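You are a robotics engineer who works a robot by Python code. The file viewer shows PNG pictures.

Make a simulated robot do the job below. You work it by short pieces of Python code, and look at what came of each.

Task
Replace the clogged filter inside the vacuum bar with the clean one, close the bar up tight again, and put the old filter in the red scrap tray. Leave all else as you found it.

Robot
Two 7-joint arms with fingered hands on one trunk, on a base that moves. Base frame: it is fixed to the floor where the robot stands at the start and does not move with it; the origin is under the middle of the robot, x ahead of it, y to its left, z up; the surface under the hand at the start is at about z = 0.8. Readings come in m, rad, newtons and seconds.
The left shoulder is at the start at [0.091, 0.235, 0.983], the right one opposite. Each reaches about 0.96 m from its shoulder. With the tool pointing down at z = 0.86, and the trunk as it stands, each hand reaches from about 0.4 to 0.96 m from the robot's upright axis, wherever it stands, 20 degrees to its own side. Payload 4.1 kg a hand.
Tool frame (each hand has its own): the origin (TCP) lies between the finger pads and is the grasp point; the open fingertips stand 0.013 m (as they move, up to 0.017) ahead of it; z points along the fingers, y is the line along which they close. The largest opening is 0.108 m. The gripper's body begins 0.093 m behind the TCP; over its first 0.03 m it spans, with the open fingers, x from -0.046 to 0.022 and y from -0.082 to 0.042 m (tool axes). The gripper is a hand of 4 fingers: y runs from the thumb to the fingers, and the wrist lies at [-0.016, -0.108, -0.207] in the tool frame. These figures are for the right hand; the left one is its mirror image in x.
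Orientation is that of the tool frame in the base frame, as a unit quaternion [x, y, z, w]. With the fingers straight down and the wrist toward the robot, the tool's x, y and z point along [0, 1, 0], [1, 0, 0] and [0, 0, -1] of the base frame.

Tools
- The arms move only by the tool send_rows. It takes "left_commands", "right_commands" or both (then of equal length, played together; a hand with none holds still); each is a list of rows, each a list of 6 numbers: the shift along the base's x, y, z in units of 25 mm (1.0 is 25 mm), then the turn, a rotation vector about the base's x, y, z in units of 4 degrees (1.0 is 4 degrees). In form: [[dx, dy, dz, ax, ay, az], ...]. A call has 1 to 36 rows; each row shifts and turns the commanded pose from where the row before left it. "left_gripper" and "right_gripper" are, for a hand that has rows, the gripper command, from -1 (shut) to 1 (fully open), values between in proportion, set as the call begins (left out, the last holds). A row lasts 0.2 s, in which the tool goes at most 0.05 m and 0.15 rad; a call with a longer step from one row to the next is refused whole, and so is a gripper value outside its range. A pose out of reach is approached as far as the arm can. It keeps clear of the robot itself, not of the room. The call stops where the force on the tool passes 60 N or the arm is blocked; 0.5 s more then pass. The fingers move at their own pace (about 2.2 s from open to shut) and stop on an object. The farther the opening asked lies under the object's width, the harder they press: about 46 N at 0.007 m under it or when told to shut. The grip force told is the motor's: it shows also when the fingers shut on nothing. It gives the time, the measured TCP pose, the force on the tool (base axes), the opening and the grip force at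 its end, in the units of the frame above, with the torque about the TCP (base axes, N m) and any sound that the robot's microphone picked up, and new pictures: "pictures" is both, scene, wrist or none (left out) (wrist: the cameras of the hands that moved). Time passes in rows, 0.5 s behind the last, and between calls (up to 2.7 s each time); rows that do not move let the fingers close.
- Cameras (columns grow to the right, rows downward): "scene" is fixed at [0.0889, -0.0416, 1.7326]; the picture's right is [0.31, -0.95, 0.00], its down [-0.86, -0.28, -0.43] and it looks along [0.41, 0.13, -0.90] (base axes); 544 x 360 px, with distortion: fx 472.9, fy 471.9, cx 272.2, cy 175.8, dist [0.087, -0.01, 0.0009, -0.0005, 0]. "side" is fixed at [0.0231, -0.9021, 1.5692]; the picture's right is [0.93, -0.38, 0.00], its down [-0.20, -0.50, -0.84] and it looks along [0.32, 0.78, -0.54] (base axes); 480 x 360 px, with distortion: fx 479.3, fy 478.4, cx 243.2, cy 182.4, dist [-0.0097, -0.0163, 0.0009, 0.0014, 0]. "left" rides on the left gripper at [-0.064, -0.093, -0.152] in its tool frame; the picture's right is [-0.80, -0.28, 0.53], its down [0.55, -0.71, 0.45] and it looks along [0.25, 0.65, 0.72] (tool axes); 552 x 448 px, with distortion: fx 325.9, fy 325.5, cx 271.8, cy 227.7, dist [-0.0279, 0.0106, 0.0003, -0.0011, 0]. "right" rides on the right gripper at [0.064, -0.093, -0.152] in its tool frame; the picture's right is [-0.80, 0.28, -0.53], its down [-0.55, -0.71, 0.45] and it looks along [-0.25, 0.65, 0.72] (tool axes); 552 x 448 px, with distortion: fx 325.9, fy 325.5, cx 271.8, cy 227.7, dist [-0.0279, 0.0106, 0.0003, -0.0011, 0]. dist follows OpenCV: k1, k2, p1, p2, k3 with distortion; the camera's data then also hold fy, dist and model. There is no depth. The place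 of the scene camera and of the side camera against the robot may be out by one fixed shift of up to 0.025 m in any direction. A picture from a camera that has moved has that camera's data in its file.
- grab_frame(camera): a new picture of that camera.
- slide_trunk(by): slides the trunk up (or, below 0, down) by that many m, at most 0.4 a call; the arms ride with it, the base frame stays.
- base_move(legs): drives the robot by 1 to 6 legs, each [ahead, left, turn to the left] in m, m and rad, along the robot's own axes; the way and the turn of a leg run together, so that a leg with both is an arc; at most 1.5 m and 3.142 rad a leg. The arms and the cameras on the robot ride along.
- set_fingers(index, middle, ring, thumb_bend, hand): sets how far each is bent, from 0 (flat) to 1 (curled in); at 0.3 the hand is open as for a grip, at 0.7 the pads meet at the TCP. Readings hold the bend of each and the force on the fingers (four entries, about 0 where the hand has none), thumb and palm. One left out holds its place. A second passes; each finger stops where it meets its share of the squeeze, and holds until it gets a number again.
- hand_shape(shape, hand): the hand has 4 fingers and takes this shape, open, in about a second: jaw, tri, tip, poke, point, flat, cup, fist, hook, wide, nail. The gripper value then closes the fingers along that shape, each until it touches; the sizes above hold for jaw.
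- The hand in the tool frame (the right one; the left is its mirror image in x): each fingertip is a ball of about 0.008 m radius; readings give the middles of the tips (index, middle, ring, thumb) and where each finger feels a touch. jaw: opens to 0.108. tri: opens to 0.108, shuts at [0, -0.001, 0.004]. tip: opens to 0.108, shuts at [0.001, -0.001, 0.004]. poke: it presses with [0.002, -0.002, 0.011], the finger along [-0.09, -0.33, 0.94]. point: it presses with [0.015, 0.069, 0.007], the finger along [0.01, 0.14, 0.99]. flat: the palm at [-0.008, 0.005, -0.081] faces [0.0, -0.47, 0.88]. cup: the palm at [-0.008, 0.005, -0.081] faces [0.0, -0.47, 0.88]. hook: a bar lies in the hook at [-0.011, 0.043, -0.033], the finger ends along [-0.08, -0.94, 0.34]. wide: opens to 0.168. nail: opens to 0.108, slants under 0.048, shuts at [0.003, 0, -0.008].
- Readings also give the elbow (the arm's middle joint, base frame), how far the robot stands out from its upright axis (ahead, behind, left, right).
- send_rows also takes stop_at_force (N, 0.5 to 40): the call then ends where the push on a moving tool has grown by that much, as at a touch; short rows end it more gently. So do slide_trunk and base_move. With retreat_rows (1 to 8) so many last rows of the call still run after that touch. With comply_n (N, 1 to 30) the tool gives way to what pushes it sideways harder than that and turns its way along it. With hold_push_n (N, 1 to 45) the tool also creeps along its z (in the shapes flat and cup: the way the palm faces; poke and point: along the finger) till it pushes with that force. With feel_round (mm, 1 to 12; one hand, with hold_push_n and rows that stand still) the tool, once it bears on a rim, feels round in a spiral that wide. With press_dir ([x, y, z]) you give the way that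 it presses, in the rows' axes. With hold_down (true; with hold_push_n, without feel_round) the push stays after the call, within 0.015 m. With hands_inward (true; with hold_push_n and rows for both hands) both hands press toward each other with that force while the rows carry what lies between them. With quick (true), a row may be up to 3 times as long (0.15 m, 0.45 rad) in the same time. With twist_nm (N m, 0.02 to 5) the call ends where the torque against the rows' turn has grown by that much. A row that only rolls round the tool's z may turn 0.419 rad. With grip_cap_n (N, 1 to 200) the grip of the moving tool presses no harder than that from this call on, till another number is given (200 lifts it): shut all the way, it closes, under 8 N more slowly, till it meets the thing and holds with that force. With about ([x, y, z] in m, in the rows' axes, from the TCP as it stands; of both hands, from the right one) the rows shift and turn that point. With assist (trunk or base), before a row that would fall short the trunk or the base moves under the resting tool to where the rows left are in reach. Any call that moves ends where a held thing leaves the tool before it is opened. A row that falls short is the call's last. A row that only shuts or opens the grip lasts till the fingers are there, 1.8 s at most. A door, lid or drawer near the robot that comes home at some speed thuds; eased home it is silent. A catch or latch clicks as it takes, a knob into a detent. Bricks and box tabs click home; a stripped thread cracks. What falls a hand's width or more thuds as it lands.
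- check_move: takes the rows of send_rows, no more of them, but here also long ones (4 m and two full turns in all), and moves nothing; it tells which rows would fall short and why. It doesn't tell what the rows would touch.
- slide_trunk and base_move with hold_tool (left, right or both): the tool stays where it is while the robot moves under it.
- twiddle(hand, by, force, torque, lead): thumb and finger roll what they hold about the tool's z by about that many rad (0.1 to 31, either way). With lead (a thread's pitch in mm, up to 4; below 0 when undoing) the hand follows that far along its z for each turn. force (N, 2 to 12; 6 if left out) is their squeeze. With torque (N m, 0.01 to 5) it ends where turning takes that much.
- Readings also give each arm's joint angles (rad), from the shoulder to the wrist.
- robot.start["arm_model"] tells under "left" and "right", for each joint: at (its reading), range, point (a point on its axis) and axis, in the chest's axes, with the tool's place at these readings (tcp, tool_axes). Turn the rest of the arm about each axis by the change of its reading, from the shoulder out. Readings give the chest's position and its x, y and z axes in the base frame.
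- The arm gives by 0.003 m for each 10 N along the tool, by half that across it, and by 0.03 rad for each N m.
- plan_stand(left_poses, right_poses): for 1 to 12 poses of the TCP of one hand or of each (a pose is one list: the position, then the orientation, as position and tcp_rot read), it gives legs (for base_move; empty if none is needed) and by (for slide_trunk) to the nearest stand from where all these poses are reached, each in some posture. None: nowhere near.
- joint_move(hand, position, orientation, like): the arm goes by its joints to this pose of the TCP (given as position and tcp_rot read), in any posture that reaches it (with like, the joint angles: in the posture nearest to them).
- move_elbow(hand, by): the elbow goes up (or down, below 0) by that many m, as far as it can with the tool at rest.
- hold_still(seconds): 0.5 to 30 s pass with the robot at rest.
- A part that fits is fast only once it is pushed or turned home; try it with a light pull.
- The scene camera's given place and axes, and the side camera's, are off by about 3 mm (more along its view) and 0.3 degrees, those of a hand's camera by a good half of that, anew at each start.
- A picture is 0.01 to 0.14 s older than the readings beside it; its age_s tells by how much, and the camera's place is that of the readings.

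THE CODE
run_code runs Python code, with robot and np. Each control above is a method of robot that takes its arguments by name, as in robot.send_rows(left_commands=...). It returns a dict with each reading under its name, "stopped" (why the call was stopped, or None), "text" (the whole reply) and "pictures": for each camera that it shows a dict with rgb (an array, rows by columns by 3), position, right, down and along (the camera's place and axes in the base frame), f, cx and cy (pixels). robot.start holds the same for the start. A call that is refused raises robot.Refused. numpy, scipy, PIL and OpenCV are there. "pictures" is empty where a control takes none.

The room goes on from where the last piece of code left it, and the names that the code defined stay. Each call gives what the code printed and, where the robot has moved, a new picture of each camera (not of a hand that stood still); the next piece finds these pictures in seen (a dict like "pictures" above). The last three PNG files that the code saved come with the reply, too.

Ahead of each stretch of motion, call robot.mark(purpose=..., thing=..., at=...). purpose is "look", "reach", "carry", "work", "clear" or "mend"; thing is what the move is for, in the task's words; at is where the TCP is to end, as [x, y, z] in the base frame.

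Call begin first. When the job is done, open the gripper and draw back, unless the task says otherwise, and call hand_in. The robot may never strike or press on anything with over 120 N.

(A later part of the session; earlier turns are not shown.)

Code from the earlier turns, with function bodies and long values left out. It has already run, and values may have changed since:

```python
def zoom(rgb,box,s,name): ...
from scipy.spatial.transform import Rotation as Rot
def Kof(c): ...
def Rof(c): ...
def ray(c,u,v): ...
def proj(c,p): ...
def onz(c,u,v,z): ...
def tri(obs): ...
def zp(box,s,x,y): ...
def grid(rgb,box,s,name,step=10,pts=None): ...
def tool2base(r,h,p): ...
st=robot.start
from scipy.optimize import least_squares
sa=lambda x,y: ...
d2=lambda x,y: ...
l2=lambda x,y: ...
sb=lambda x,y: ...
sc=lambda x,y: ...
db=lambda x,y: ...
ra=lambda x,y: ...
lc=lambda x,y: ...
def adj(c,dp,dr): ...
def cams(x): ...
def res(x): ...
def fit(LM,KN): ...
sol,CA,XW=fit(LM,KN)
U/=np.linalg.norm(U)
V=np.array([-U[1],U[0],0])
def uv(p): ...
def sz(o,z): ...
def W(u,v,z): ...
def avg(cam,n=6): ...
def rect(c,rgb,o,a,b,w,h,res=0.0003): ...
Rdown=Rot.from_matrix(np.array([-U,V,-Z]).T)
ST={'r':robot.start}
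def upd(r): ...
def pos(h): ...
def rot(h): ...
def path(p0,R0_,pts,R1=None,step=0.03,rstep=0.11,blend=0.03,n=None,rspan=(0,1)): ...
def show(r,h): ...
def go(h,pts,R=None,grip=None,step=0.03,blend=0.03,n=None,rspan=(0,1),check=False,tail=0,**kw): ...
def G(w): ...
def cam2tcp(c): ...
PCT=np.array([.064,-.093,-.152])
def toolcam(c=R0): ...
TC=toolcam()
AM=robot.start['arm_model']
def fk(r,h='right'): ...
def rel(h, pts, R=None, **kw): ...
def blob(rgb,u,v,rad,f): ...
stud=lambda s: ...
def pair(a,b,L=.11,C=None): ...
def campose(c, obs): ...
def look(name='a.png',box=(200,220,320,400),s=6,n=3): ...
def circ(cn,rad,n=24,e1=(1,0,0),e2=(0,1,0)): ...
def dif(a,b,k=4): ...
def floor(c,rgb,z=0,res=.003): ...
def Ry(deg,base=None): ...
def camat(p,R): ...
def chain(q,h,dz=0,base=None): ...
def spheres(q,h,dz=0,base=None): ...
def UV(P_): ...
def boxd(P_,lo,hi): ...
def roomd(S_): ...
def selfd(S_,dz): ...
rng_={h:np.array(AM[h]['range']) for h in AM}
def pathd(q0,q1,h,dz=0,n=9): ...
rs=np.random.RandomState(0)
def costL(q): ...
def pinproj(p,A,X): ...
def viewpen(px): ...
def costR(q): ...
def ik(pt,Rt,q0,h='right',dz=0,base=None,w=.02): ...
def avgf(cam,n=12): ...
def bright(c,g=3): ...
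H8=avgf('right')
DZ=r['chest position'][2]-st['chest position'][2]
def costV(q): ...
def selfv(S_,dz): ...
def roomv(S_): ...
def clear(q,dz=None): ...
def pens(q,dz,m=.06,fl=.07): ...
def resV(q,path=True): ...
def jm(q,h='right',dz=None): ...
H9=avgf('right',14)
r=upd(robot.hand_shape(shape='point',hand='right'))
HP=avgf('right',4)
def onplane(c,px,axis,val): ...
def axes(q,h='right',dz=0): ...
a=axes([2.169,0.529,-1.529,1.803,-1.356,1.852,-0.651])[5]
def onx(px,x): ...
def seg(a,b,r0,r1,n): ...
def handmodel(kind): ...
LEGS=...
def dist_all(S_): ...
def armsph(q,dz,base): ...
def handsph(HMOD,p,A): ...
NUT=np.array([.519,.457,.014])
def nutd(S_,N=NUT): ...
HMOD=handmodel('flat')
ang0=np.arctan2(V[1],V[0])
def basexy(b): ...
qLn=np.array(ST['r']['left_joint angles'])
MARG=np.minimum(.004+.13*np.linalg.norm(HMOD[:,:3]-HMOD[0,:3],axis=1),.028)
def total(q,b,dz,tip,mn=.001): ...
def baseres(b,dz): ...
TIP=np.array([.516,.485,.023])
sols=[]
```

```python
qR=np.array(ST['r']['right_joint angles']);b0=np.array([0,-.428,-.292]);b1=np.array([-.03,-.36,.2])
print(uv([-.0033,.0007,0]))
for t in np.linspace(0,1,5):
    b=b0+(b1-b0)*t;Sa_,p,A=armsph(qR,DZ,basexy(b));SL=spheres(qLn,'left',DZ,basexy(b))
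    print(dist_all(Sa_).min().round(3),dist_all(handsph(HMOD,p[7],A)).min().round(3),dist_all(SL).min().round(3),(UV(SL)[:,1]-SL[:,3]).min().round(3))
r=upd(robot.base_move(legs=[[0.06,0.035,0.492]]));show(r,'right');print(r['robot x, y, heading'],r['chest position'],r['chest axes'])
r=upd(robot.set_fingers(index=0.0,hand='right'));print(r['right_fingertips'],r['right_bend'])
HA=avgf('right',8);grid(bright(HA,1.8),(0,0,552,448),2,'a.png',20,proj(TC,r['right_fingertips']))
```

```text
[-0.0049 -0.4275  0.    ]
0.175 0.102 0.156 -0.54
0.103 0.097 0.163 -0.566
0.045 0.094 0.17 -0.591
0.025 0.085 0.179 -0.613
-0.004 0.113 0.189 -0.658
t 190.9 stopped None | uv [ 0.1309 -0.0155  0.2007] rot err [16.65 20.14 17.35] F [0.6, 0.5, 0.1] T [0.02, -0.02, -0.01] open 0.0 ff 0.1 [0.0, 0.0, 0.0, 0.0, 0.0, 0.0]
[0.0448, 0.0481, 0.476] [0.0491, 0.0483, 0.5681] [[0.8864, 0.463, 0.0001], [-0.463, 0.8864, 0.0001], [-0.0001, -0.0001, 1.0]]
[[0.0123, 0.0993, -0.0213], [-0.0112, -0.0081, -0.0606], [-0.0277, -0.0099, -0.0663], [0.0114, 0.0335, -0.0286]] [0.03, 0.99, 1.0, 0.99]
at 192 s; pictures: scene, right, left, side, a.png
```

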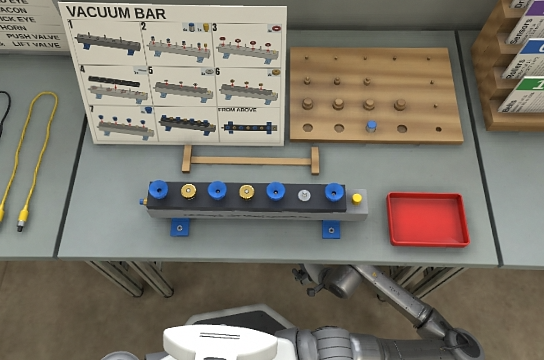

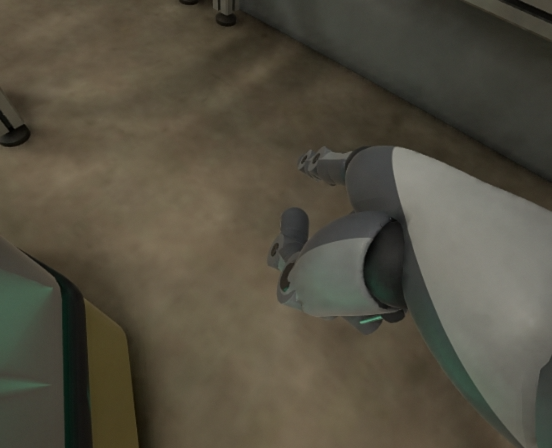

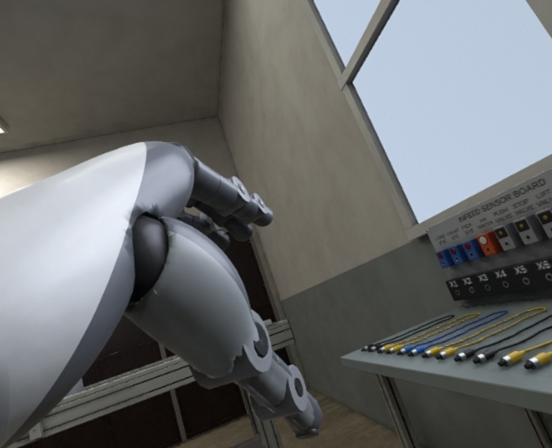

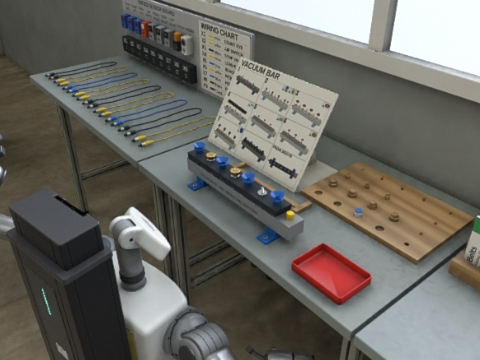

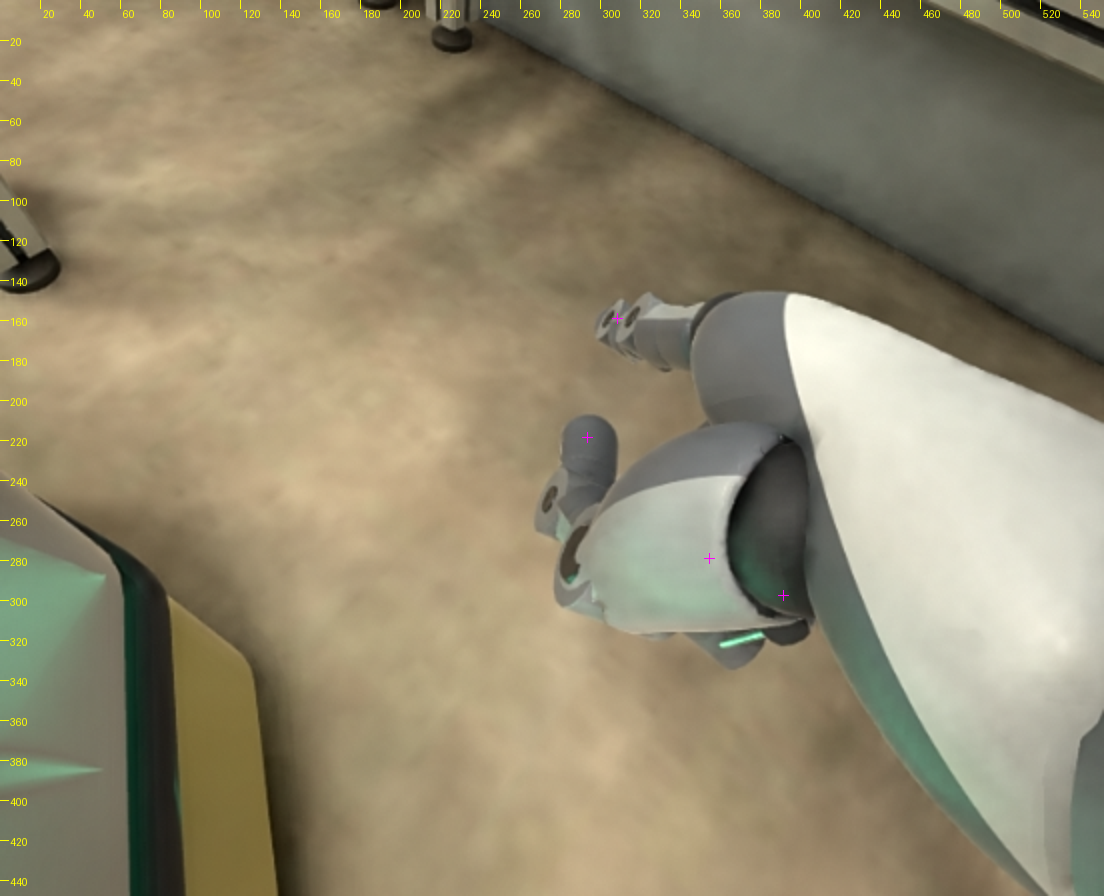

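```python
r=upd(robot.hold_still(seconds=.5));print(r['right_fingertips'],r['right_bend'],r['right_mean force'],r['robot x, y, heading'])
qR=np.array(r['right_joint angles'])
def setbase(r):
    global BASE,DZ
    cx=np.array(r['chest axes'])[0];th=np.arctan2(cx[1],cx[0]);c0=np.array(st['chest position'])[:2]
    Bm=Rot.from_euler('z',th).as_matrix()[:2,:2];t=np.array(r['chest position'])[:2]-Bm@c0
    BASE=(t[0],t[1],th);DZ=r['chest position'][2]-st['chest position'][2]
setbase(r);Sa_,p,A=armsph(qR,DZ,BASE)
print(BASE,DZ,uv(p[7]),uv(pos('right')),uv(p[3]),uv(r['right_elbow']),uv(p[1]));print(dist_all(Sa_).round(3))
HA=avgf('right',4);SA=avgf('scene',4)
grid(bright(SA,1.5),(280,240,500,360),6,'a.png',20,proj(CA['S'],Sa_[:,:3]))
print('PIP',onx((315.5,158.5),.021),'DIP',onx((304,159),.021))
grid(bright(HA,1.8),(260,120,400,260),7,'b.png',10,proj(TC,r['right_fingertips']))
```

```text
[[0.0134, 0.1024, -0.024], [-0.0112, -0.0081, -0.0606], [-0.0277, -0.0099, -0.0663], [0.0114, 0.0335, -0.0286]] [0.0, 0.99, 1.0, 0.99] [0.25, 0.58, 0.09] [0.0449, 0.048, 0.474]
(np.float64(0.04622504553984395), np.float64(0.04417015559109318), np.float64(0.4801510083317715)) -0.40049999999999997 [ 0.1324 -0.015   0.1972] [ 0.1316 -0.0165  0.199 ] [ 0.5319 -0.2265  0.3955] [ 0.5315 -0.2261  0.4034] [ 0.1888 -0.2556  0.5659]
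[0.168 0.184 0.139 0.122 0.113 0.093 0.067 0.051 0.009 0.023 0.056 0.092]
PIP [ 0.021   0.0573 -0.0529] DIP [ 0.021   0.0745 -0.0361]
at 193 s; pictures: scene, side, a.png, b.png
```

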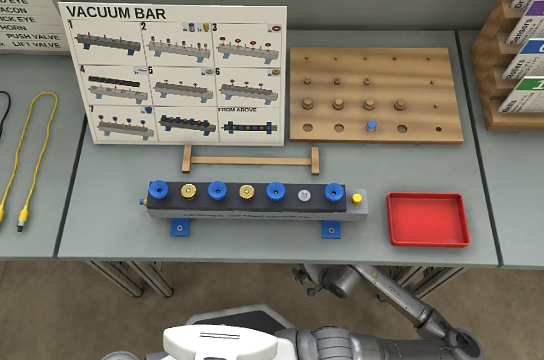

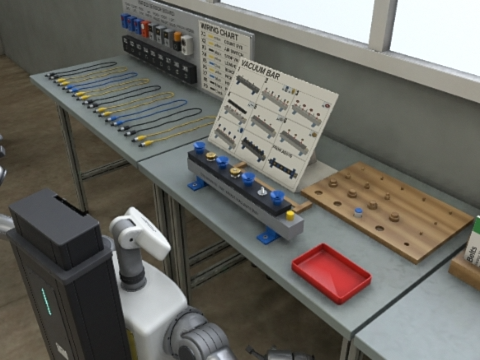

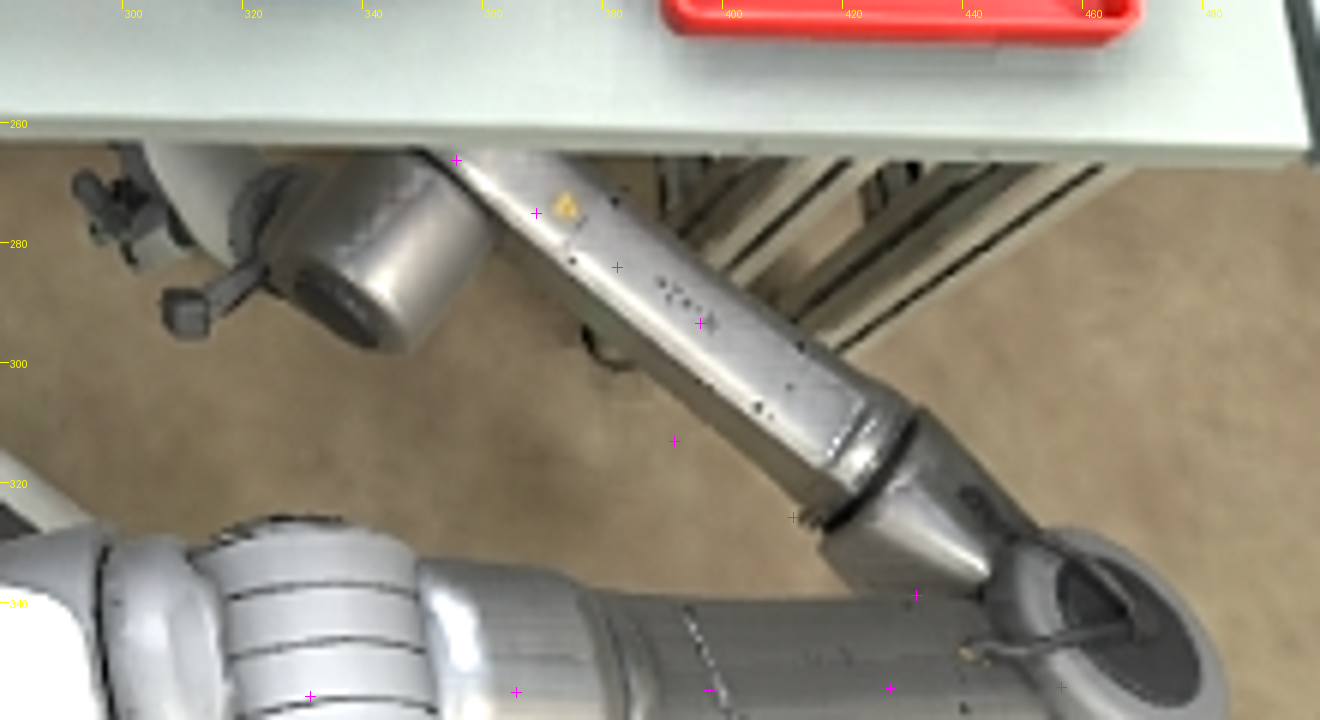

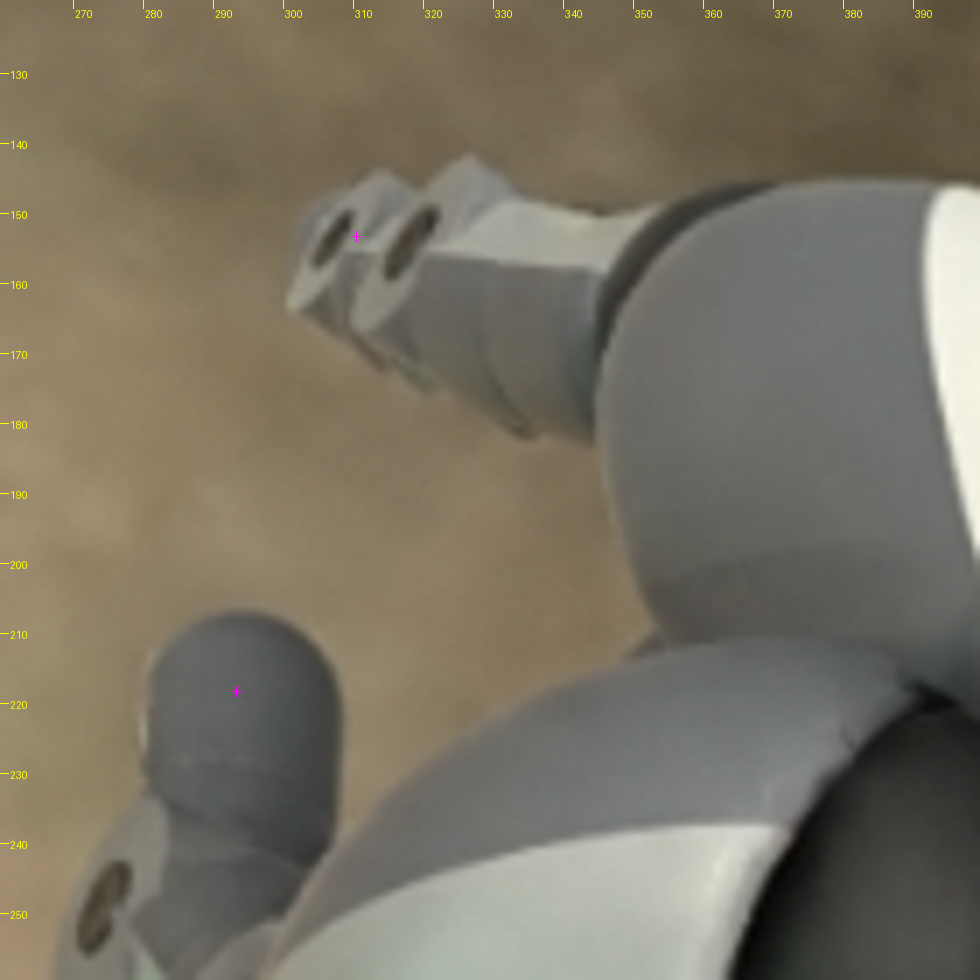

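```python
def handmodel2(tip):
    H=seg(tip,(.012,.06,-.055),.008,.0105,7)+seg((.012,.052,-.061),(.011,.022,-.082),.0105,.013,4)
    return np.vstack([H,handmodel('flat')[11:]])
HMOD=handmodel2(r['right_fingertips'][0])
MARG=np.minimum(.004+.13*np.linalg.norm(HMOD[:,:3]-HMOD[0,:3],axis=1),.028)
def armsph(q,dz,base):
    p,A=chain(q,'right',dz,base);ax=axes(q)
    if base is not None: ax=Rot.from_euler('z',base[2]).apply(ax)
    f=(p[5]-p[4])/np.linalg.norm(p[5]-p[4]);g=(p[2]-p[1])/np.linalg.norm(p[2]-p[1])
    S_=seg(p[1],p[1]+.33*g,.07,.058,5)+[np.r_[p[3],.08]]+seg(p[4]-.05*f,p[4]+.02*f,.055,.05,2)+seg(p[4]+.05*f-.025*ax[5],p[5]-.06*ax[5],.045,.04,5)
    return np.array(S_),p,A
def evalq(q):
    Sa_,p,A=armsph(q,DZ,BASE);Sh=handsph(HMOD,p[7],A);return Sa_,Sh,p,A
def selfq(q): return selfv(spheres(q,'right',DZ),DZ)
TIP=np.array([.516,.484,.023]);sols=[]
for q0 in([0.45,0.23,0.69,0.67,-1.53,-0.46,0.43],[0.82,0.02,1.62,0.86,-2.66,-0.04,0.58],[.2,.6,0,.6,-1,-.5,.8],[0.88,1.01,-2.39,0.79,-2.58,0.72,-1.55],[1.03,0.49,2.39,0.61,-1.25,0.16,-1.54],[1,.9,-1.5,.7,-.5,-.5,1.5]):
    def f(q):
        Sa_,Sh,p,A=evalq(q)
        return np.r_[3*(UV(Sh[:1])[0]-TIP),np.maximum(0,MARG-dist_all(Sh)),np.maximum(0,.001-nutd(Sh)),np.maximum(0,.05-dist_all(Sa_)),np.maximum(0,.04-selfq(q))]
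    s=least_squares(f,q0,bounds=(rng_['right'][:,0]+.15,rng_['right'][:,1]-.15),max_nfev=60);Sa_,Sh,p,A=evalq(s.x);sols.append(s.x)
    print('%.1e'%s.cost,s.x.round(2),UV(p)[[3,5]].round(3).tolist(),np.degrees((Rot.from_matrix(A)*Rdown.inv()).as_rotvec()).round(),dist_all(Sh).min().round(4),dist_all(Sa_).min().round(3),selfq(s.x).min().round(3),nutd(Sh).min().round(4))
Sa_,Sh,p,A=evalq(sols[0]);print(np.c_[UV(Sh),Sh[:,3],dist_all(Sh),nutd(Sh)].round(3))
print('now',dist_all(evalq(qR)[0]).round(3))
```

```text
1.9e-04 [ 0.54  0.25  1.01  0.54 -1.97 -0.3   0.64] [[0.246, -0.012, 0.265], [0.38, 0.267, 0.143]] [-53. -18.  -1.] 0.0066 0.05 0.071 -0.0016
1.9e-04 [ 0.63  0.18  1.48  0.66 -2.71 -0.12  0.95] [[0.219, 0.002, 0.271], [0.38, 0.267, 0.143]] [-53. -18.  -1.] 0.0066 0.056 0.072 -0.0016
1.9e-04 [ 0.44  0.4   0.28  0.53 -1.24 -0.51  0.63] [[0.29, -0.029, 0.265], [0.38, 0.267, 0.143]] [-53. -18.  -1.] 0.0066 0.05 0.077 -0.0016
3.7e-04 [ 1.04  0.67 -2.42  0.58 -2.46  0.78 -2.  ] [[0.296, 0.096, 0.413], [0.368, 0.269, 0.137]] [-66. -18.   6.] 0.0053 0.043 0.167 -0.0013
2.4e-04 [ 1.01  0.32  2.42  0.54 -1.24  0.3  -1.54] [[0.217, 0.089, 0.369], [0.384, 0.261, 0.139]] [-54. -20.   1.] 0.0071 0.043 0.127 -0.0013
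1.5e-02 [ 1.03  1.   -2.41  0.85  0.82  0.02  1.59] [[0.403, 0.064, 0.473], [0.491, 0.297, 0.238]] [-14.   5.  -3.] -0.0242 -0.026 0.212 -0.0003
[[ 0.516  0.482  0.024  0.008  0.01   0.005]
 [ 0.512  0.474  0.027  0.008  0.01  -0.001]
 [ 0.508  0.467  0.03   0.009  0.012 -0.002]
 [ 0.504  0.46   0.032  0.009  0.016  0.001]
 [ 0.499  0.453  0.035  0.01   0.02   0.006]
 [ 0.495  0.446  0.038  0.01   0.022  0.012]
 [ 0.491  0.439  0.041  0.01   0.017  0.018]
 [ 0.486  0.43   0.044  0.01   0.012  0.027]
 [ 0.48   0.42   0.048  0.011  0.007  0.037]
 [ 0.475  0.41   0.052  0.012  0.007  0.048]
 [ 0.469  0.4    0.055  0.013  0.013  0.059]
 [ 0.479  0.399  0.073  0.013  0.017  0.063]
 [ 0.491  0.402  0.065  0.012  0.024  0.053]
 [ 0.503  0.404  0.057  0.012  0.022  0.044]
 [ 0.515  0.406  0.049  0.011  0.012  0.037]
 [ 0.522  0.393  0.044  0.011  0.022  0.045]
 [ 0.513  0.382  0.049  0.01   0.036  0.059]
 [ 0.505  0.37   0.054  0.009  0.045  0.073]
 [ 0.49   0.399  0.088  0.013  0.025  0.071]
 [ 0.502  0.401  0.08   0.012  0.024  0.061]
 [ 0.514  0.403  0.072  0.012  0.015  0.054]
 [ 0.526  0.405  0.064  0.011  0.009  0.047]
 [ 0.532  0.393  0.059  0.011  0.021  0.054]
 [ 0.524  0.381  0.065  0.01   0.034  0.067]
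 [ 0.516  0.369  0.07   0.009  0.048  0.081]
 [ 0.514  0.416  0.027  0.009  0.008  0.02 ]
 [ 0.516  0.403  0.025  0.01   0.015  0.031]
 [ 0.518  0.389  0.024  0.012  0.012  0.043]
 [ 0.512  0.371  0.03   0.012  0.018  0.062]
 [ 0.502  0.353  0.04   0.015  0.025  0.079]
 [ 0.488  0.348  0.051  0.019  0.032  0.085]
 [ 0.474  0.345  0.063  0.02   0.042  0.094]
 [ 0.461  0.342  0.074  0.022  0.052  0.105]
 [ 0.465  0.386  0.067  0.021  0.018  0.068]
 [ 0.453  0.366  0.077  0.022  0.037  0.092]
 [ 0.441  0.346  0.087  0.023  0.056  0.116]
 [ 0.428  0.327  0.097  0.024  0.073  0.14 ]
 [ 0.484  0.385  0.094  0.021  0.024  0.078]
 [ 0.47   0.365  0.102  0.022  0.038  0.099]
 [ 0.455  0.345  0.109  0.023  0.057  0.121]
 [ 0.441  0.326  0.116  0.024  0.06   0.144]
 [ 0.422  0.306  0.116  0.045  0.039  0.147]
 [ 0.395  0.28   0.134  0.048  0.025  0.184]
 [ 0.368  0.255  0.151  0.05   0.024  0.222]
 [ 0.381  0.286  0.046  0.026  0.02   0.182]
 [ 0.386  0.288  0.078  0.015  0.063  0.195]]
now [0.173 0.204 0.173 0.162 0.165 0.113 0.072 0.049 0.023 0.005 0.02  0.055 0.094]
at 193 s; pictures: none, as the robot has not moved
```

```python
qI=sols[1];Sa_,Sh,pI,AI=evalq(qI);RI=Rot.from_matrix(AI)
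fd=UV(Sh[:1])[0]-UV(Sh[10:11])[0];fd/=np.linalg.norm(fd);print(fd)
def solve(tip,Rt,q0,m=.06,w=.003):
    def f(q):
        Sa_,Sh,p,A=evalq(q)
        return np.r_[5*(UV(Sh[:1])[0]-tip),1.5*(Rot.from_matrix(A)*Rt.inv()).as_rotvec(),.3*np.maximum(0,m-dist_all(Sa_)),.3*np.maximum(0,.05-selfq(q)),w*(q-q0)]
    return least_squares(f,q0,bounds=(rng_['right'][:,0]+.1,rng_['right'][:,1]-.1),max_nfev=60).x
def rep(q):
    Sa_,Sh,p,A=evalq(q);return dict(tip=UV(Sh[:1])[0].round(3).tolist(),el=UV(p)[3].round(2).tolist(),hand=round(dist_all(Sh).min(),4),arm=round(dist_all(Sa_).min(),3),own=round(selfq(q).min(),3))
PRE=np.array([.452,.375,.065])
qP=solve(PRE,RI,qI,m=.08);print(qP,rep(qP))
def pathres(qs,n=6):
    o=[]
    for a,b in zip(qs[:-1],qs[1:]):
        for t in np.linspace(0,1,n+1)[1:]:
            q=a+(b-a)*t;Sa_,Sh,p,A=evalq(q)
            o+=[np.maximum(0,.04-dist_all(Sa_)),np.maximum(0,.035-dist_all(Sh[::3])),np.maximum(0,.04-selfq(q))]
    return np.concatenate(o)
for t in np.linspace(0,1,11): print(round(t,1),rep(qR+(qP-qR)*t))
```

```text
[ 0.4744  0.8212 -0.317 ]
[ 0.9929 -0.1753  2.1425  1.311  -2.1025  0.2991 -0.1643] {'tip': [0.452, 0.375, 0.065], 'el': [0.05, 0.03, 0.33], 'hand': np.float64(0.0331), 'arm': np.float64(0.099), 'own': np.float64(0.049)}
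0.0 {'tip': [0.094, 0.084, 0.205], 'el': [0.53, -0.23, 0.4], 'hand': np.float64(0.1141), 'arm': np.float64(0.005), 'own': np.float64(0.059)}
0.1 {'tip': [0.129, 0.233, 0.326], 'el': [0.51, -0.2, 0.36], 'hand': np.float64(0.0949), 'arm': np.float64(-0.028), 'own': np.float64(0.165)}
0.2 {'tip': [0.206, 0.325, 0.462], 'el': [0.47, -0.17, 0.32], 'hand': np.float64(0.0666), 'arm': np.float64(-0.05), 'own': np.float64(0.146)}
0.3 {'tip': [0.317, 0.363, 0.575], 'el': [0.44, -0.13, 0.3], 'hand': np.float64(0.0356), 'arm': np.float64(-0.063), 'own': np.float64(0.116)}
0.4 {'tip': [0.444, 0.361, 0.634], 'el': [0.39, -0.09, 0.28], 'hand': np.float64(0.0144), 'arm': np.float64(-0.057), 'own': np.float64(0.086)}
0.5 {'tip': [0.563, 0.34, 0.629], 'el': [0.34, -0.06, 0.27], 'hand': np.float64(0.0139), 'arm': np.float64(-0.043), 'own': np.float64(0.082)}
0.6 {'tip': [0.651, 0.322, 0.561], 'el': [0.29, -0.03, 0.27], 'hand': np.float64(0.021), 'arm': np.float64(-0.013), 'own': np.float64(0.079)}
0.7 {'tip': [0.689, 0.318, 0.449], 'el': [0.23, 0.0, 0.27], 'hand': np.float64(0.0313), 'arm': np.float64(0.021), 'own': np.float64(0.076)}
0.8 {'tip': [0.668, 0.33, 0.314], 'el': [0.17, 0.02, 0.29], 'hand': np.float64(0.0106), 'arm': np.float64(-0.013), 'own': np.float64(0.065)}
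0.9 {'tip': [0.586, 0.354, 0.18], 'el': [0.11, 0.03, 0.31], 'hand': np.float64(-0.0421), 'arm': np.float64(-0.014), 'own': np.float64(0.058)}
1.0 {'tip': [0.452, 0.375, 0.065], 'el': [0.05, 0.03, 0.33], 'hand': np.float64(0.0331), 'arm': np.float64(0.099), 'own': np.float64(0.049)}
at 193 s; pictures: none, as the robot has not moved
```

```python
import time
qP=solve(PRE,RI,qI,m=.055,w=.01);print(qP,rep(qP))
def segres(a,b,n=6,first=False):
    o=[];P0=chain(a,'right',DZ,BASE)[0][7];P1=chain(b,'right',DZ,BASE)[0][7]
    for t in np.linspace(0,1,n+1)[1:]:
        q=a+(b-a)*t;Sa_,Sh,p,A=evalq(q);m=min(.045,.005+.12*t) if first else .045
        dv=p[7]-P0;e=(P1-P0)/max(1e-6,np.linalg.norm(P1-P0));dev=np.linalg.norm(dv-np.clip(dv@e,0,np.linalg.norm(P1-P0))*e)
        o+=[np.maximum(0,m-dist_all(Sa_)),np.maximum(0,.032-dist_all(Sh[::2])),np.maximum(0,.045-selfq(q)),[max(0,dev-.1),max(0,min(P0[2],P1[2])-.03-p[7][2])]]
    return np.concatenate(o)
def plan(qa,qb,vias,nf=40,first=True):
    k=len(vias)
    def f(x):
        qs=[qa]+list(x.reshape(k,7))+[qb]
        return np.concatenate([10*segres(a,b,first=(i==0 and first)) for i,(a,b) in enumerate(zip(qs[:-1],qs[1:]))]+[.02*(b-a) for a,b in zip(qs[:-1],qs[1:])])
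    lo=np.tile(rng_['right'][:,0]+.08,k);hi=np.tile(rng_['right'][:,1]-.08,k)
    s=least_squares(f,np.clip(np.ravel(vias),lo+.01,hi-.01),bounds=(lo,hi),max_nfev=nf);return s.cost,[qa]+list(s.x.reshape(k,7))+[qb]
t0=time.time()
v1=solve(np.array([.1,.25,.25]),Ry(30,Rdown),np.array([.3,.3,.6,1.8,-2,.3,-1.5]),w=.05)
v2=solve(np.array([.25,.36,.15]),Ry(25,RI),qP,w=.05)
print(v1,rep(v1),v2,rep(v2))
cst,QS=plan(qR,qP,[v1,v2],nf=25);print(cst,time.time()-t0)
for a,b in zip(QS[:-1],QS[1:]):
    print(b.round(2))
    for t in np.linspace(0,1,7)[1:]: print('  ',rep(a+(b-a)*t))
```

```text
[ 0.9684 -0.1867  2.1025  1.3142 -2.1235  0.2831 -0.1101] {'tip': [0.452, 0.375, 0.065], 'el': [0.05, 0.03, 0.33], 'hand': np.float64(0.033), 'arm': np.float64(0.097), 'own': np.float64(0.041)}
[ 0.1688  1.0733 -0.2188  2.1315 -2.2137  1.1798 -2.8043] {'tip': [0.1, 0.25, 0.25], 'el': [0.5, -0.11, 0.39], 'hand': np.float64(0.1441), 'arm': np.float64(-0.049), 'own': np.float64(0.189)} [ 1.3026 -0.3014  2.4656  1.7857 -2.6527  0.9598  0.0097] {'tip': [0.272, 0.373, 0.147], 'el': [-0.03, 0.04, 0.42], 'hand': np.float64(0.0659), 'arm': np.float64(0.145), 'own': np.float64(0.078)}
0.12470747523021962 19.165976762771606
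[-0.28  0.64 -0.2   2.43 -2.63  1.93  1.48]
   {'tip': [0.14, 0.085, 0.163], 'el': [0.52, -0.24, 0.37], 'hand': np.float64(0.1279), 'arm': np.float64(0.019), 'own': np.float64(0.036)}
   {'tip': [0.188, 0.057, 0.122], 'el': [0.5, -0.25, 0.34], 'hand': np.float64(0.1142), 'arm': np.float64(0.033), 'own': np.float64(0.05)}
   {'tip': [0.221, 0.005, 0.093], 'el': [0.49, -0.26, 0.32], 'hand': np.float64(0.0847), 'arm': np.float64(0.049), 'own': np.float64(0.074)}
   {'tip': [0.226, -0.057, 0.077], 'el': [0.47, -0.27, 0.3], 'hand': np.float64(0.0687), 'arm': np.float64(0.066), 'own': np.float64(0.068)}
   {'tip': [0.203, -0.107, 0.07], 'el': [0.44, -0.27, 0.28], 'hand': np.float64(0.0624), 'arm': np.float64(0.083), 'own': np.float64(0.052)}
   {'tip': [0.166, -0.132, 0.068], 'el': [0.42, -0.28, 0.26], 'hand': np.float64(0.0595), 'arm': np.float64(0.1), 'own': np.float64(0.029)}
[ 1.6  -0.32  2.47  1.6  -1.52  1.93  0.68]
   {'tip': [0.139, 0.084, 0.179], 'el': [0.36, -0.17, 0.23], 'hand': np.float64(0.1231), 'arm': np.float64(0.035), 'own': np.float64(0.037)}
   {'tip': [0.137, 0.208, 0.347], 'el': [0.29, -0.07, 0.24], 'hand': np.float64(0.0719), 'arm': np.float64(0.039), 'own': np.float64(0.045)}
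   {'tip': [0.162, 0.248, 0.501], 'el': [0.2, 0.02, 0.28], 'hand': np.float64(0.0152), 'arm': np.float64(0.055), 'own': np.float64(0.075)}
   {'tip': [0.194, 0.24, 0.595], 'el': [0.11, 0.07, 0.35], 'hand': np.float64(0.032), 'arm': np.float64(0.093), 'own': np.float64(0.086)}
   {'tip': [0.202, 0.224, 0.621], 'el': [0.01, 0.08, 0.43], 'hand': np.float64(0.0811), 'arm': np.float64(0.115), 'own': np.float64(0.1)}
   {'tip': [0.158, 0.212, 0.603], 'el': [-0.07, 0.05, 0.51], 'hand': np.float64(0.0995), 'arm': np.float64(0.1), 'own': np.float64(0.09)}
[ 0.97 -0.19  2.1   1.31 -2.12  0.28 -0.11]
   {'tip': [0.209, 0.296, 0.559], 'el': [-0.05, 0.06, 0.48], 'hand': np.float64(0.1427), 'arm': np.float64(0.117), 'own': np.float64(0.092)}
   {'tip': [0.256, 0.371, 0.488], 'el': [-0.04, 0.06, 0.45], 'hand': np.float64(0.1271), 'arm': np.float64(0.13), 'own': np.float64(0.09)}
   {'tip': [0.302, 0.423, 0.392], 'el': [-0.02, 0.06, 0.42], 'hand': np.float64(0.0612), 'arm': np.float64(0.144), 'own': np.float64(0.086)}
   {'tip': [0.349, 0.444, 0.281], 'el': [0.0, 0.05, 0.39], 'hand': np.float64(0.0205), 'arm': np.float64(0.149), 'own': np.float64(0.078)}
   {'tip': [0.399, 0.428, 0.167], 'el': [0.03, 0.04, 0.36], 'hand': np.float64(0.0114), 'arm': np.float64(0.126), 'own': np.float64(0.068)}
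   {'tip': [0.452, 0.375, 0.065], 'el': [0.05, 0.03, 0.33], 'hand': np.float64(0.033), 'arm': np.float64(0.097), 'own': np.float64(0.041)}
at 193 s; pictures: none, as the robot has not moved
```

```python
print(tri([(CA['S'],245,322),(CA['D'],197,349)]))
for z in(.12,.15,.18,.21): print(z,uv(onz(CA['S'],314,346,z)),onplane(H9,(60,287),2,z),onz(CA['S'],314,346,z),onz(CA['S'],245,322,z))
print('head',uv(onz(CA['S'],230,325,.93)),uv(onz(CA['S'],230,325,.85)))
```

```text
(array([0.2626, 0.107 , 0.2643]), [0.0002, 0.0002])
0.12 [ 0.1858 -0.1891  0.12  ] [ 0.1491 -0.1967  0.12  ] [ 0.2804 -0.1121  0.12  ] [0.2808 0.1212 0.12  ]
0.15 [ 0.1834 -0.1923  0.15  ] [ 0.1666 -0.2034  0.15  ] [ 0.2766 -0.1108  0.15  ] [0.2771 0.1183 0.15  ]
0.18 [ 0.1809 -0.1954  0.18  ] [ 0.1841 -0.2101  0.18  ] [ 0.2729 -0.1094  0.18  ] [0.2733 0.1153 0.18  ]
0.21 [ 0.1785 -0.1986  0.21  ] [ 0.2017 -0.2168  0.21  ] [ 0.2692 -0.108   0.21  ] [0.2696 0.1123 0.21  ]
head [-0.0143 -0.2456  0.93  ] [-0.0213 -0.2343  0.85  ]
at 193 s; pictures: none, as the robot has not moved
```

```python
def solve(tip,Rt,q0,m=.055,w=.003,wr=1.5):
    def f(q):
        Sa_,Sh,p,A=evalq(q)
        return np.r_[5*(UV(Sh[:1])[0]-tip),wr*(Rot.from_matrix(A)*Rt.inv()).as_rotvec(),2*np.maximum(0,m-dist_all(Sa_)),2*np.maximum(0,.05-selfq(q)),w*(q-q0)]
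    return least_squares(f,np.clip(q0,rng_['right'][:,0]+.11,rng_['right'][:,1]-.11),bounds=(rng_['right'][:,0]+.1,rng_['right'][:,1]-.1),max_nfev=60).x
for PRE in([.41,.39,.07],[.44,.39,.06],[.47,.40,.055]):
    for q0 in(sols[0],sols[2]):
        q=solve(np.array(PRE),RI,q0);print(q.round(2),rep(q))
qP=solve(np.array([.42,.385,.07]),RI,sols[0]);print('qP',qP,rep(qP))
t0=time.time()
cst,QS=plan(qR,qP,[[-.15,.55,-.1,2.2,-2.1,.9,-1.8],[.3,.15,.5,1.6,-2.1,.3,-.8]],nf=30);print(cst,time.time()-t0)
for a,b in zip(QS[:-1],QS[1:]):
    print(b.round(2))
    for t in np.linspace(0,1,7)[1:]: print('  ',rep(a+(b-a)*t))
```

```text
[ 0.1   0.51 -0.29  1.35 -0.66 -1.12  0.47] {'tip': [0.409, 0.39, 0.07], 'el': [0.35, -0.15, 0.23], 'hand': np.float64(0.0299), 'arm': np.float64(0.045), 'own': np.float64(0.033)}
[ 0.1   0.51 -0.29  1.35 -0.66 -1.12  0.47] {'tip': [0.409, 0.39, 0.07], 'el': [0.35, -0.15, 0.23], 'hand': np.float64(0.0299), 'arm': np.float64(0.045), 'own': np.float64(0.033)}
[ 0.09  0.49 -0.2   1.29 -0.69 -1.02  0.45] {'tip': [0.439, 0.39, 0.06], 'el': [0.35, -0.15, 0.23], 'hand': np.float64(0.027), 'arm': np.float64(0.037), 'own': np.float64(0.029)}
[ 0.09  0.49 -0.2   1.29 -0.69 -1.02  0.45] {'tip': [0.439, 0.39, 0.06], 'el': [0.35, -0.15, 0.23], 'hand': np.float64(0.027), 'arm': np.float64(0.037), 'own': np.float64(0.029)}
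[ 0.9  -0.13  1.72  1.29 -0.34 -0.19 -1.74] {'tip': [0.47, 0.4, 0.055], 'el': [0.07, 0.03, 0.32], 'hand': np.float64(0.0179), 'arm': np.float64(0.072), 'own': np.float64(0.05)}
[ 0.12  0.46 -0.09  1.2  -0.72 -0.92  0.41] {'tip': [0.468, 0.4, 0.055], 'el': [0.34, -0.14, 0.23], 'hand': np.float64(0.0172), 'arm': np.float64(0.033), 'own': np.float64(0.024)}
qP [ 0.0866  0.5079 -0.2567  1.3608 -0.6619 -1.1015  0.4576] {'tip': [0.419, 0.385, 0.07], 'el': [0.35, -0.15, 0.23], 'hand': np.float64(0.0324), 'arm': np.float64(0.041), 'own': np.float64(0.033)}
0.03570668213510426 18.07330894470215
[-0.61  0.77 -0.08  2.43 -2.37 -0.69 -1.35]
   {'tip': [0.071, 0.111, 0.255], 'el': [0.52, -0.25, 0.38], 'hand': np.float64(0.1159), 'arm': np.float64(0.024), 'own': np.float64(0.044)}
   {'tip': [0.069, 0.129, 0.311], 'el': [0.52, -0.28, 0.37], 'hand': np.float64(0.121), 'arm': np.float64(0.043), 'own': np.float64(0.045)}
   {'tip': [0.085, 0.135, 0.37], 'el': [0.51, -0.3, 0.35], 'hand': np.float64(0.129), 'arm': np.float64(0.059), 'own': np.float64(0.086)}
   {'tip': [0.115, 0.127, 0.425], 'el': [0.5, -0.33, 0.35], 'hand': np.float64(0.1393), 'arm': np.float64(0.077), 'own': np.float64(0.077)}
   {'tip': [0.155, 0.105, 0.473], 'el': [0.48, -0.36, 0.34], 'hand': np.float64(0.1511), 'arm': np.float64(0.094), 'own': np.float64(0.064)}
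   {'tip': [0.2, 0.068, 0.513], 'el': [0.47, -0.38, 0.34], 'hand': np.float64(0.1637), 'arm': np.float64(0.11), 'own': np.float64(0.049)}
[ 0.7   0.32 -0.56  1.52 -2.   -1.93  0.72]
   {'tip': [0.219, 0.114, 0.515], 'el': [0.44, -0.32, 0.28], 'hand': np.float64(0.1279), 'arm': np.float64(0.085), 'own': np.float64(0.044)}
   {'tip': [0.218, 0.158, 0.523], 'el': [0.41, -0.25, 0.25], 'hand': np.float64(0.1316), 'arm': np.float64(0.066), 'own': np.float64(0.046)}
   {'tip': [0.2, 0.194, 0.541], 'el': [0.37, -0.17, 0.23], 'hand': np.float64(0.1608), 'arm': np.float64(0.045), 'own': np.float64(0.042)}
   {'tip': [0.17, 0.218, 0.571], 'el': [0.32, -0.09, 0.24], 'hand': np.float64(0.1312), 'arm': np.float64(0.04), 'own': np.float64(0.043)}
   {'tip': [0.133, 0.225, 0.607], 'el': [0.26, -0.02, 0.26], 'hand': np.float64(0.0945), 'arm': np.float64(0.079), 'own': np.float64(0.071)}
   {'tip': [0.091, 0.213, 0.645], 'el': [0.2, 0.04, 0.3], 'hand': np.float64(0.0567), 'arm': np.float64(0.138), 'own': np.float64(0.09)}
[ 0.09  0.51 -0.26  1.36 -0.66 -1.1   0.46]
   {'tip': [0.141, 0.306, 0.59], 'el': [0.23, 0.01, 0.28], 'hand': np.float64(0.1122), 'arm': np.float64(0.11), 'own': np.float64(0.086)}
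   {'tip': [0.197, 0.379, 0.504], 'el': [0.26, -0.02, 0.26], 'hand': np.float64(0.1187), 'arm': np.float64(0.084), 'own': np.float64(0.072)}
   {'tip': [0.257, 0.425, 0.398], 'el': [0.28, -0.05, 0.25], 'hand': np.float64(0.0731), 'arm': np.float64(0.06), 'own': np.float64(0.058)}
   {'tip': [0.317, 0.439, 0.283], 'el': [0.31, -0.08, 0.24], 'hand': np.float64(0.0263), 'arm': np.float64(0.045), 'own': np.float64(0.044)}
   {'tip': [0.371, 0.424, 0.171], 'el': [0.33, -0.12, 0.23], 'hand': np.float64(0.0214), 'arm': np.float64(0.045), 'own': np.float64(0.031)}
   {'tip': [0.419, 0.385, 0.07], 'el': [0.35, -0.15, 0.23], 'hand': np.float64(0.0324), 'arm': np.float64(0.041), 'own': np.float64(0.033)}
at 193 s; pictures: none, as the robot has not moved
```

```python
BASE_IN=BASE
qP=solve(np.array([.465,.39,.06]),RI,np.array([0.9,-0.1,1.8,1.25,-1.9,0.2,-0.3]),w=.003);print('qP',qP,rep(qP))
qI2=solve(TIP,RI,qP);print('qI',qI2,rep(qI2))
th=BASE_IN[2];BASE=(BASE_IN[0]-.13*np.sin(th),BASE_IN[1]+.13*np.cos(th),th)
print(rep(qR),rep(qP))
SL=spheres(qLn,'left',DZ,BASE);print('left',dist_all(SL).min(),(UV(SL)[:,1]-SL[:,3]).min())
for via in([[0.2,.5,.5,1.9,-2.1,.7,-1.3]],[[.1,.6,.2,1.7,-2.1,1.2,-.5]]):
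    cst,QS=plan(qR,qP,via,nf=30);print(cst)
    for a,b in zip(QS[:-1],QS[1:]):
        print(b.round(2))
        for t in np.linspace(0,1,7)[1:]: print('  ',rep(a+(b-a)*t))
    if via[0][0]==.2: QS1=QS
```

```text
qP [ 0.9468 -0.1394  2.064   1.2264 -2.053   0.2392 -0.1804] {'tip': [0.465, 0.39, 0.06], 'el': [0.07, 0.03, 0.32], 'hand': np.float64(0.0259), 'arm': np.float64(0.094), 'own': np.float64(0.05)}
qI [ 0.6298  0.1978  1.4532  0.6248 -2.6835 -0.1406  0.9397] {'tip': [0.516, 0.484, 0.023], 'el': [0.22, 0.0, 0.27], 'hand': np.float64(0.0048), 'arm': np.float64(0.055), 'own': np.float64(0.075)}
{'tip': [-0.034, 0.06, 0.205], 'el': [0.4, -0.25, 0.4], 'hand': np.float64(0.1973), 'arm': np.float64(0.099), 'own': np.float64(0.059)} {'tip': [0.337, 0.366, 0.06], 'el': [-0.06, 0.01, 0.32], 'hand': np.float64(0.0481), 'arm': np.float64(0.094), 'own': np.float64(0.05)}
left 0.21388672215835391 -0.6862077158393275
0.0029507255557956126
[ 1.03 -0.32  1.77  1.96 -2.    1.47 -2.19]
   {'tip': [-0.024, 0.213, 0.378], 'el': [0.35, -0.2, 0.32], 'hand': np.float64(0.1755), 'arm': np.float64(0.068), 'own': np.float64(0.148)}
   {'tip': [0.046, 0.281, 0.548], 'el': [0.28, -0.14, 0.28], 'hand': np.float64(0.1027), 'arm': np.float64(0.08), 'own': np.float64(0.09)}
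   {'tip': [0.149, 0.293, 0.649], 'el': [0.18, -0.08, 0.26], 'hand': np.float64(0.0408), 'arm': np.float64(0.119), 'own': np.float64(0.07)}
   {'tip': [0.237, 0.293, 0.656], 'el': [0.08, -0.03, 0.27], 'hand': np.float64(0.046), 'arm': np.float64(0.096), 'own': np.float64(0.065)}
   {'tip': [0.262, 0.311, 0.589], 'el': [-0.03, -0.0, 0.3], 'hand': np.float64(0.1034), 'arm': np.float64(0.128), 'own': np.float64(0.05)}
   {'tip': [0.198, 0.34, 0.493], 'el': [-0.13, -0.01, 0.35], 'hand': np.float64(0.1579), 'arm': np.float64(0.089), 'own': np.float64(0.053)}
[ 0.95 -0.14  2.06  1.23 -2.05  0.24 -0.18]
   {'tip': [0.244, 0.366, 0.414], 'el': [-0.12, -0.0, 0.34], 'hand': np.float64(0.1318), 'arm': np.float64(0.1), 'own': np.float64(0.052)}
   {'tip': [0.277, 0.381, 0.334], 'el': [-0.11, -0.0, 0.34], 'hand': np.float64(0.0923), 'arm': np.float64(0.111), 'own': np.float64(0.05)}
   {'tip': [0.298, 0.388, 0.258], 'el': [-0.1, 0.0, 0.33], 'hand': np.float64(0.032), 'arm': np.float64(0.123), 'own': np.float64(0.047)}
   {'tip': [0.314, 0.387, 0.188], 'el': [-0.09, 0.0, 0.33], 'hand': np.float64(0.0315), 'arm': np.float64(0.134), 'own': np.float64(0.044)}
   {'tip': [0.326, 0.381, 0.122], 'el': [-0.07, 0.01, 0.33], 'hand': np.float64(0.0697), 'arm': np.float64(0.124), 'own': np.float64(0.046)}
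   {'tip': [0.337, 0.366, 0.06], 'el': [-0.06, 0.01, 0.32], 'hand': np.float64(0.0481), 'arm': np.float64(0.094), 'own': np.float64(0.05)}
0.004079785186878018
[ 1.   -0.32  1.47  1.91 -1.81  1.37  0.46]
   {'tip': [-0.017, 0.211, 0.349], 'el': [0.35, -0.2, 0.32], 'hand': np.float64(0.1853), 'arm': np.float64(0.07), 'own': np.float64(0.147)}
   {'tip': [0.032, 0.286, 0.477], 'el': [0.27, -0.14, 0.28], 'hand': np.float64(0.0875), 'arm': np.float64(0.087), 'own': np.float64(0.088)}
   {'tip': [0.076, 0.31, 0.556], 'el': [0.18, -0.08, 0.26], 'hand': np.float64(0.0547), 'arm': np.float64(0.13), 'own': np.float64(0.068)}
   {'tip': [0.085, 0.313, 0.594], 'el': [0.08, -0.03, 0.27], 'hand': np.float64(0.0532), 'arm': np.float64(0.152), 'own': np.float64(0.063)}
   {'tip': [0.059, 0.304, 0.617], 'el': [-0.03, -0.0, 0.3], 'hand': np.float64(0.0581), 'arm': np.float64(0.17), 'own': np.float64(0.05)}
   {'tip': [0.014, 0.285, 0.632], 'el': [-0.13, -0.01, 0.35], 'hand': np.float64(0.0698), 'arm': np.float64(0.089), 'own': np.float64(0.054)}
[ 0.95 -0.14  2.06  1.23 -2.05  0.24 -0.18]
   {'tip': [0.092, 0.35, 0.573], 'el': [-0.12, -0.0, 0.34], 'hand': np.float64(0.1287), 'arm': np.float64(0.1), 'own': np.float64(0.054)}
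   {'tip': [0.168, 0.396, 0.492], 'el': [-0.11, 0.0, 0.34], 'hand': np.float64(0.1021), 'arm': np.float64(0.112), 'own': np.float64(0.051)}
   {'tip': [0.236, 0.42, 0.393], 'el': [-0.1, 0.0, 0.33], 'hand': np.float64(0.0779), 'arm': np.float64(0.124), 'own': np.float64(0.048)}
   {'tip': [0.29, 0.422, 0.283], 'el': [-0.08, 0.0, 0.33], 'hand': np.float64(0.0304), 'arm': np.float64(0.135), 'own': np.float64(0.045)}
   {'tip': [0.324, 0.403, 0.169], 'el': [-0.07, 0.01, 0.33], 'hand': np.float64(0.0302), 'arm': np.float64(0.134), 'own': np.float64(0.046)}
   {'tip': [0.337, 0.366, 0.06], 'el': [-0.06, 0.01, 0.32], 'hand': np.float64(0.0481), 'arm': np.float64(0.094), 'own': np.float64(0.05)}
at 193 s; pictures: none, as the robot has not moved
```

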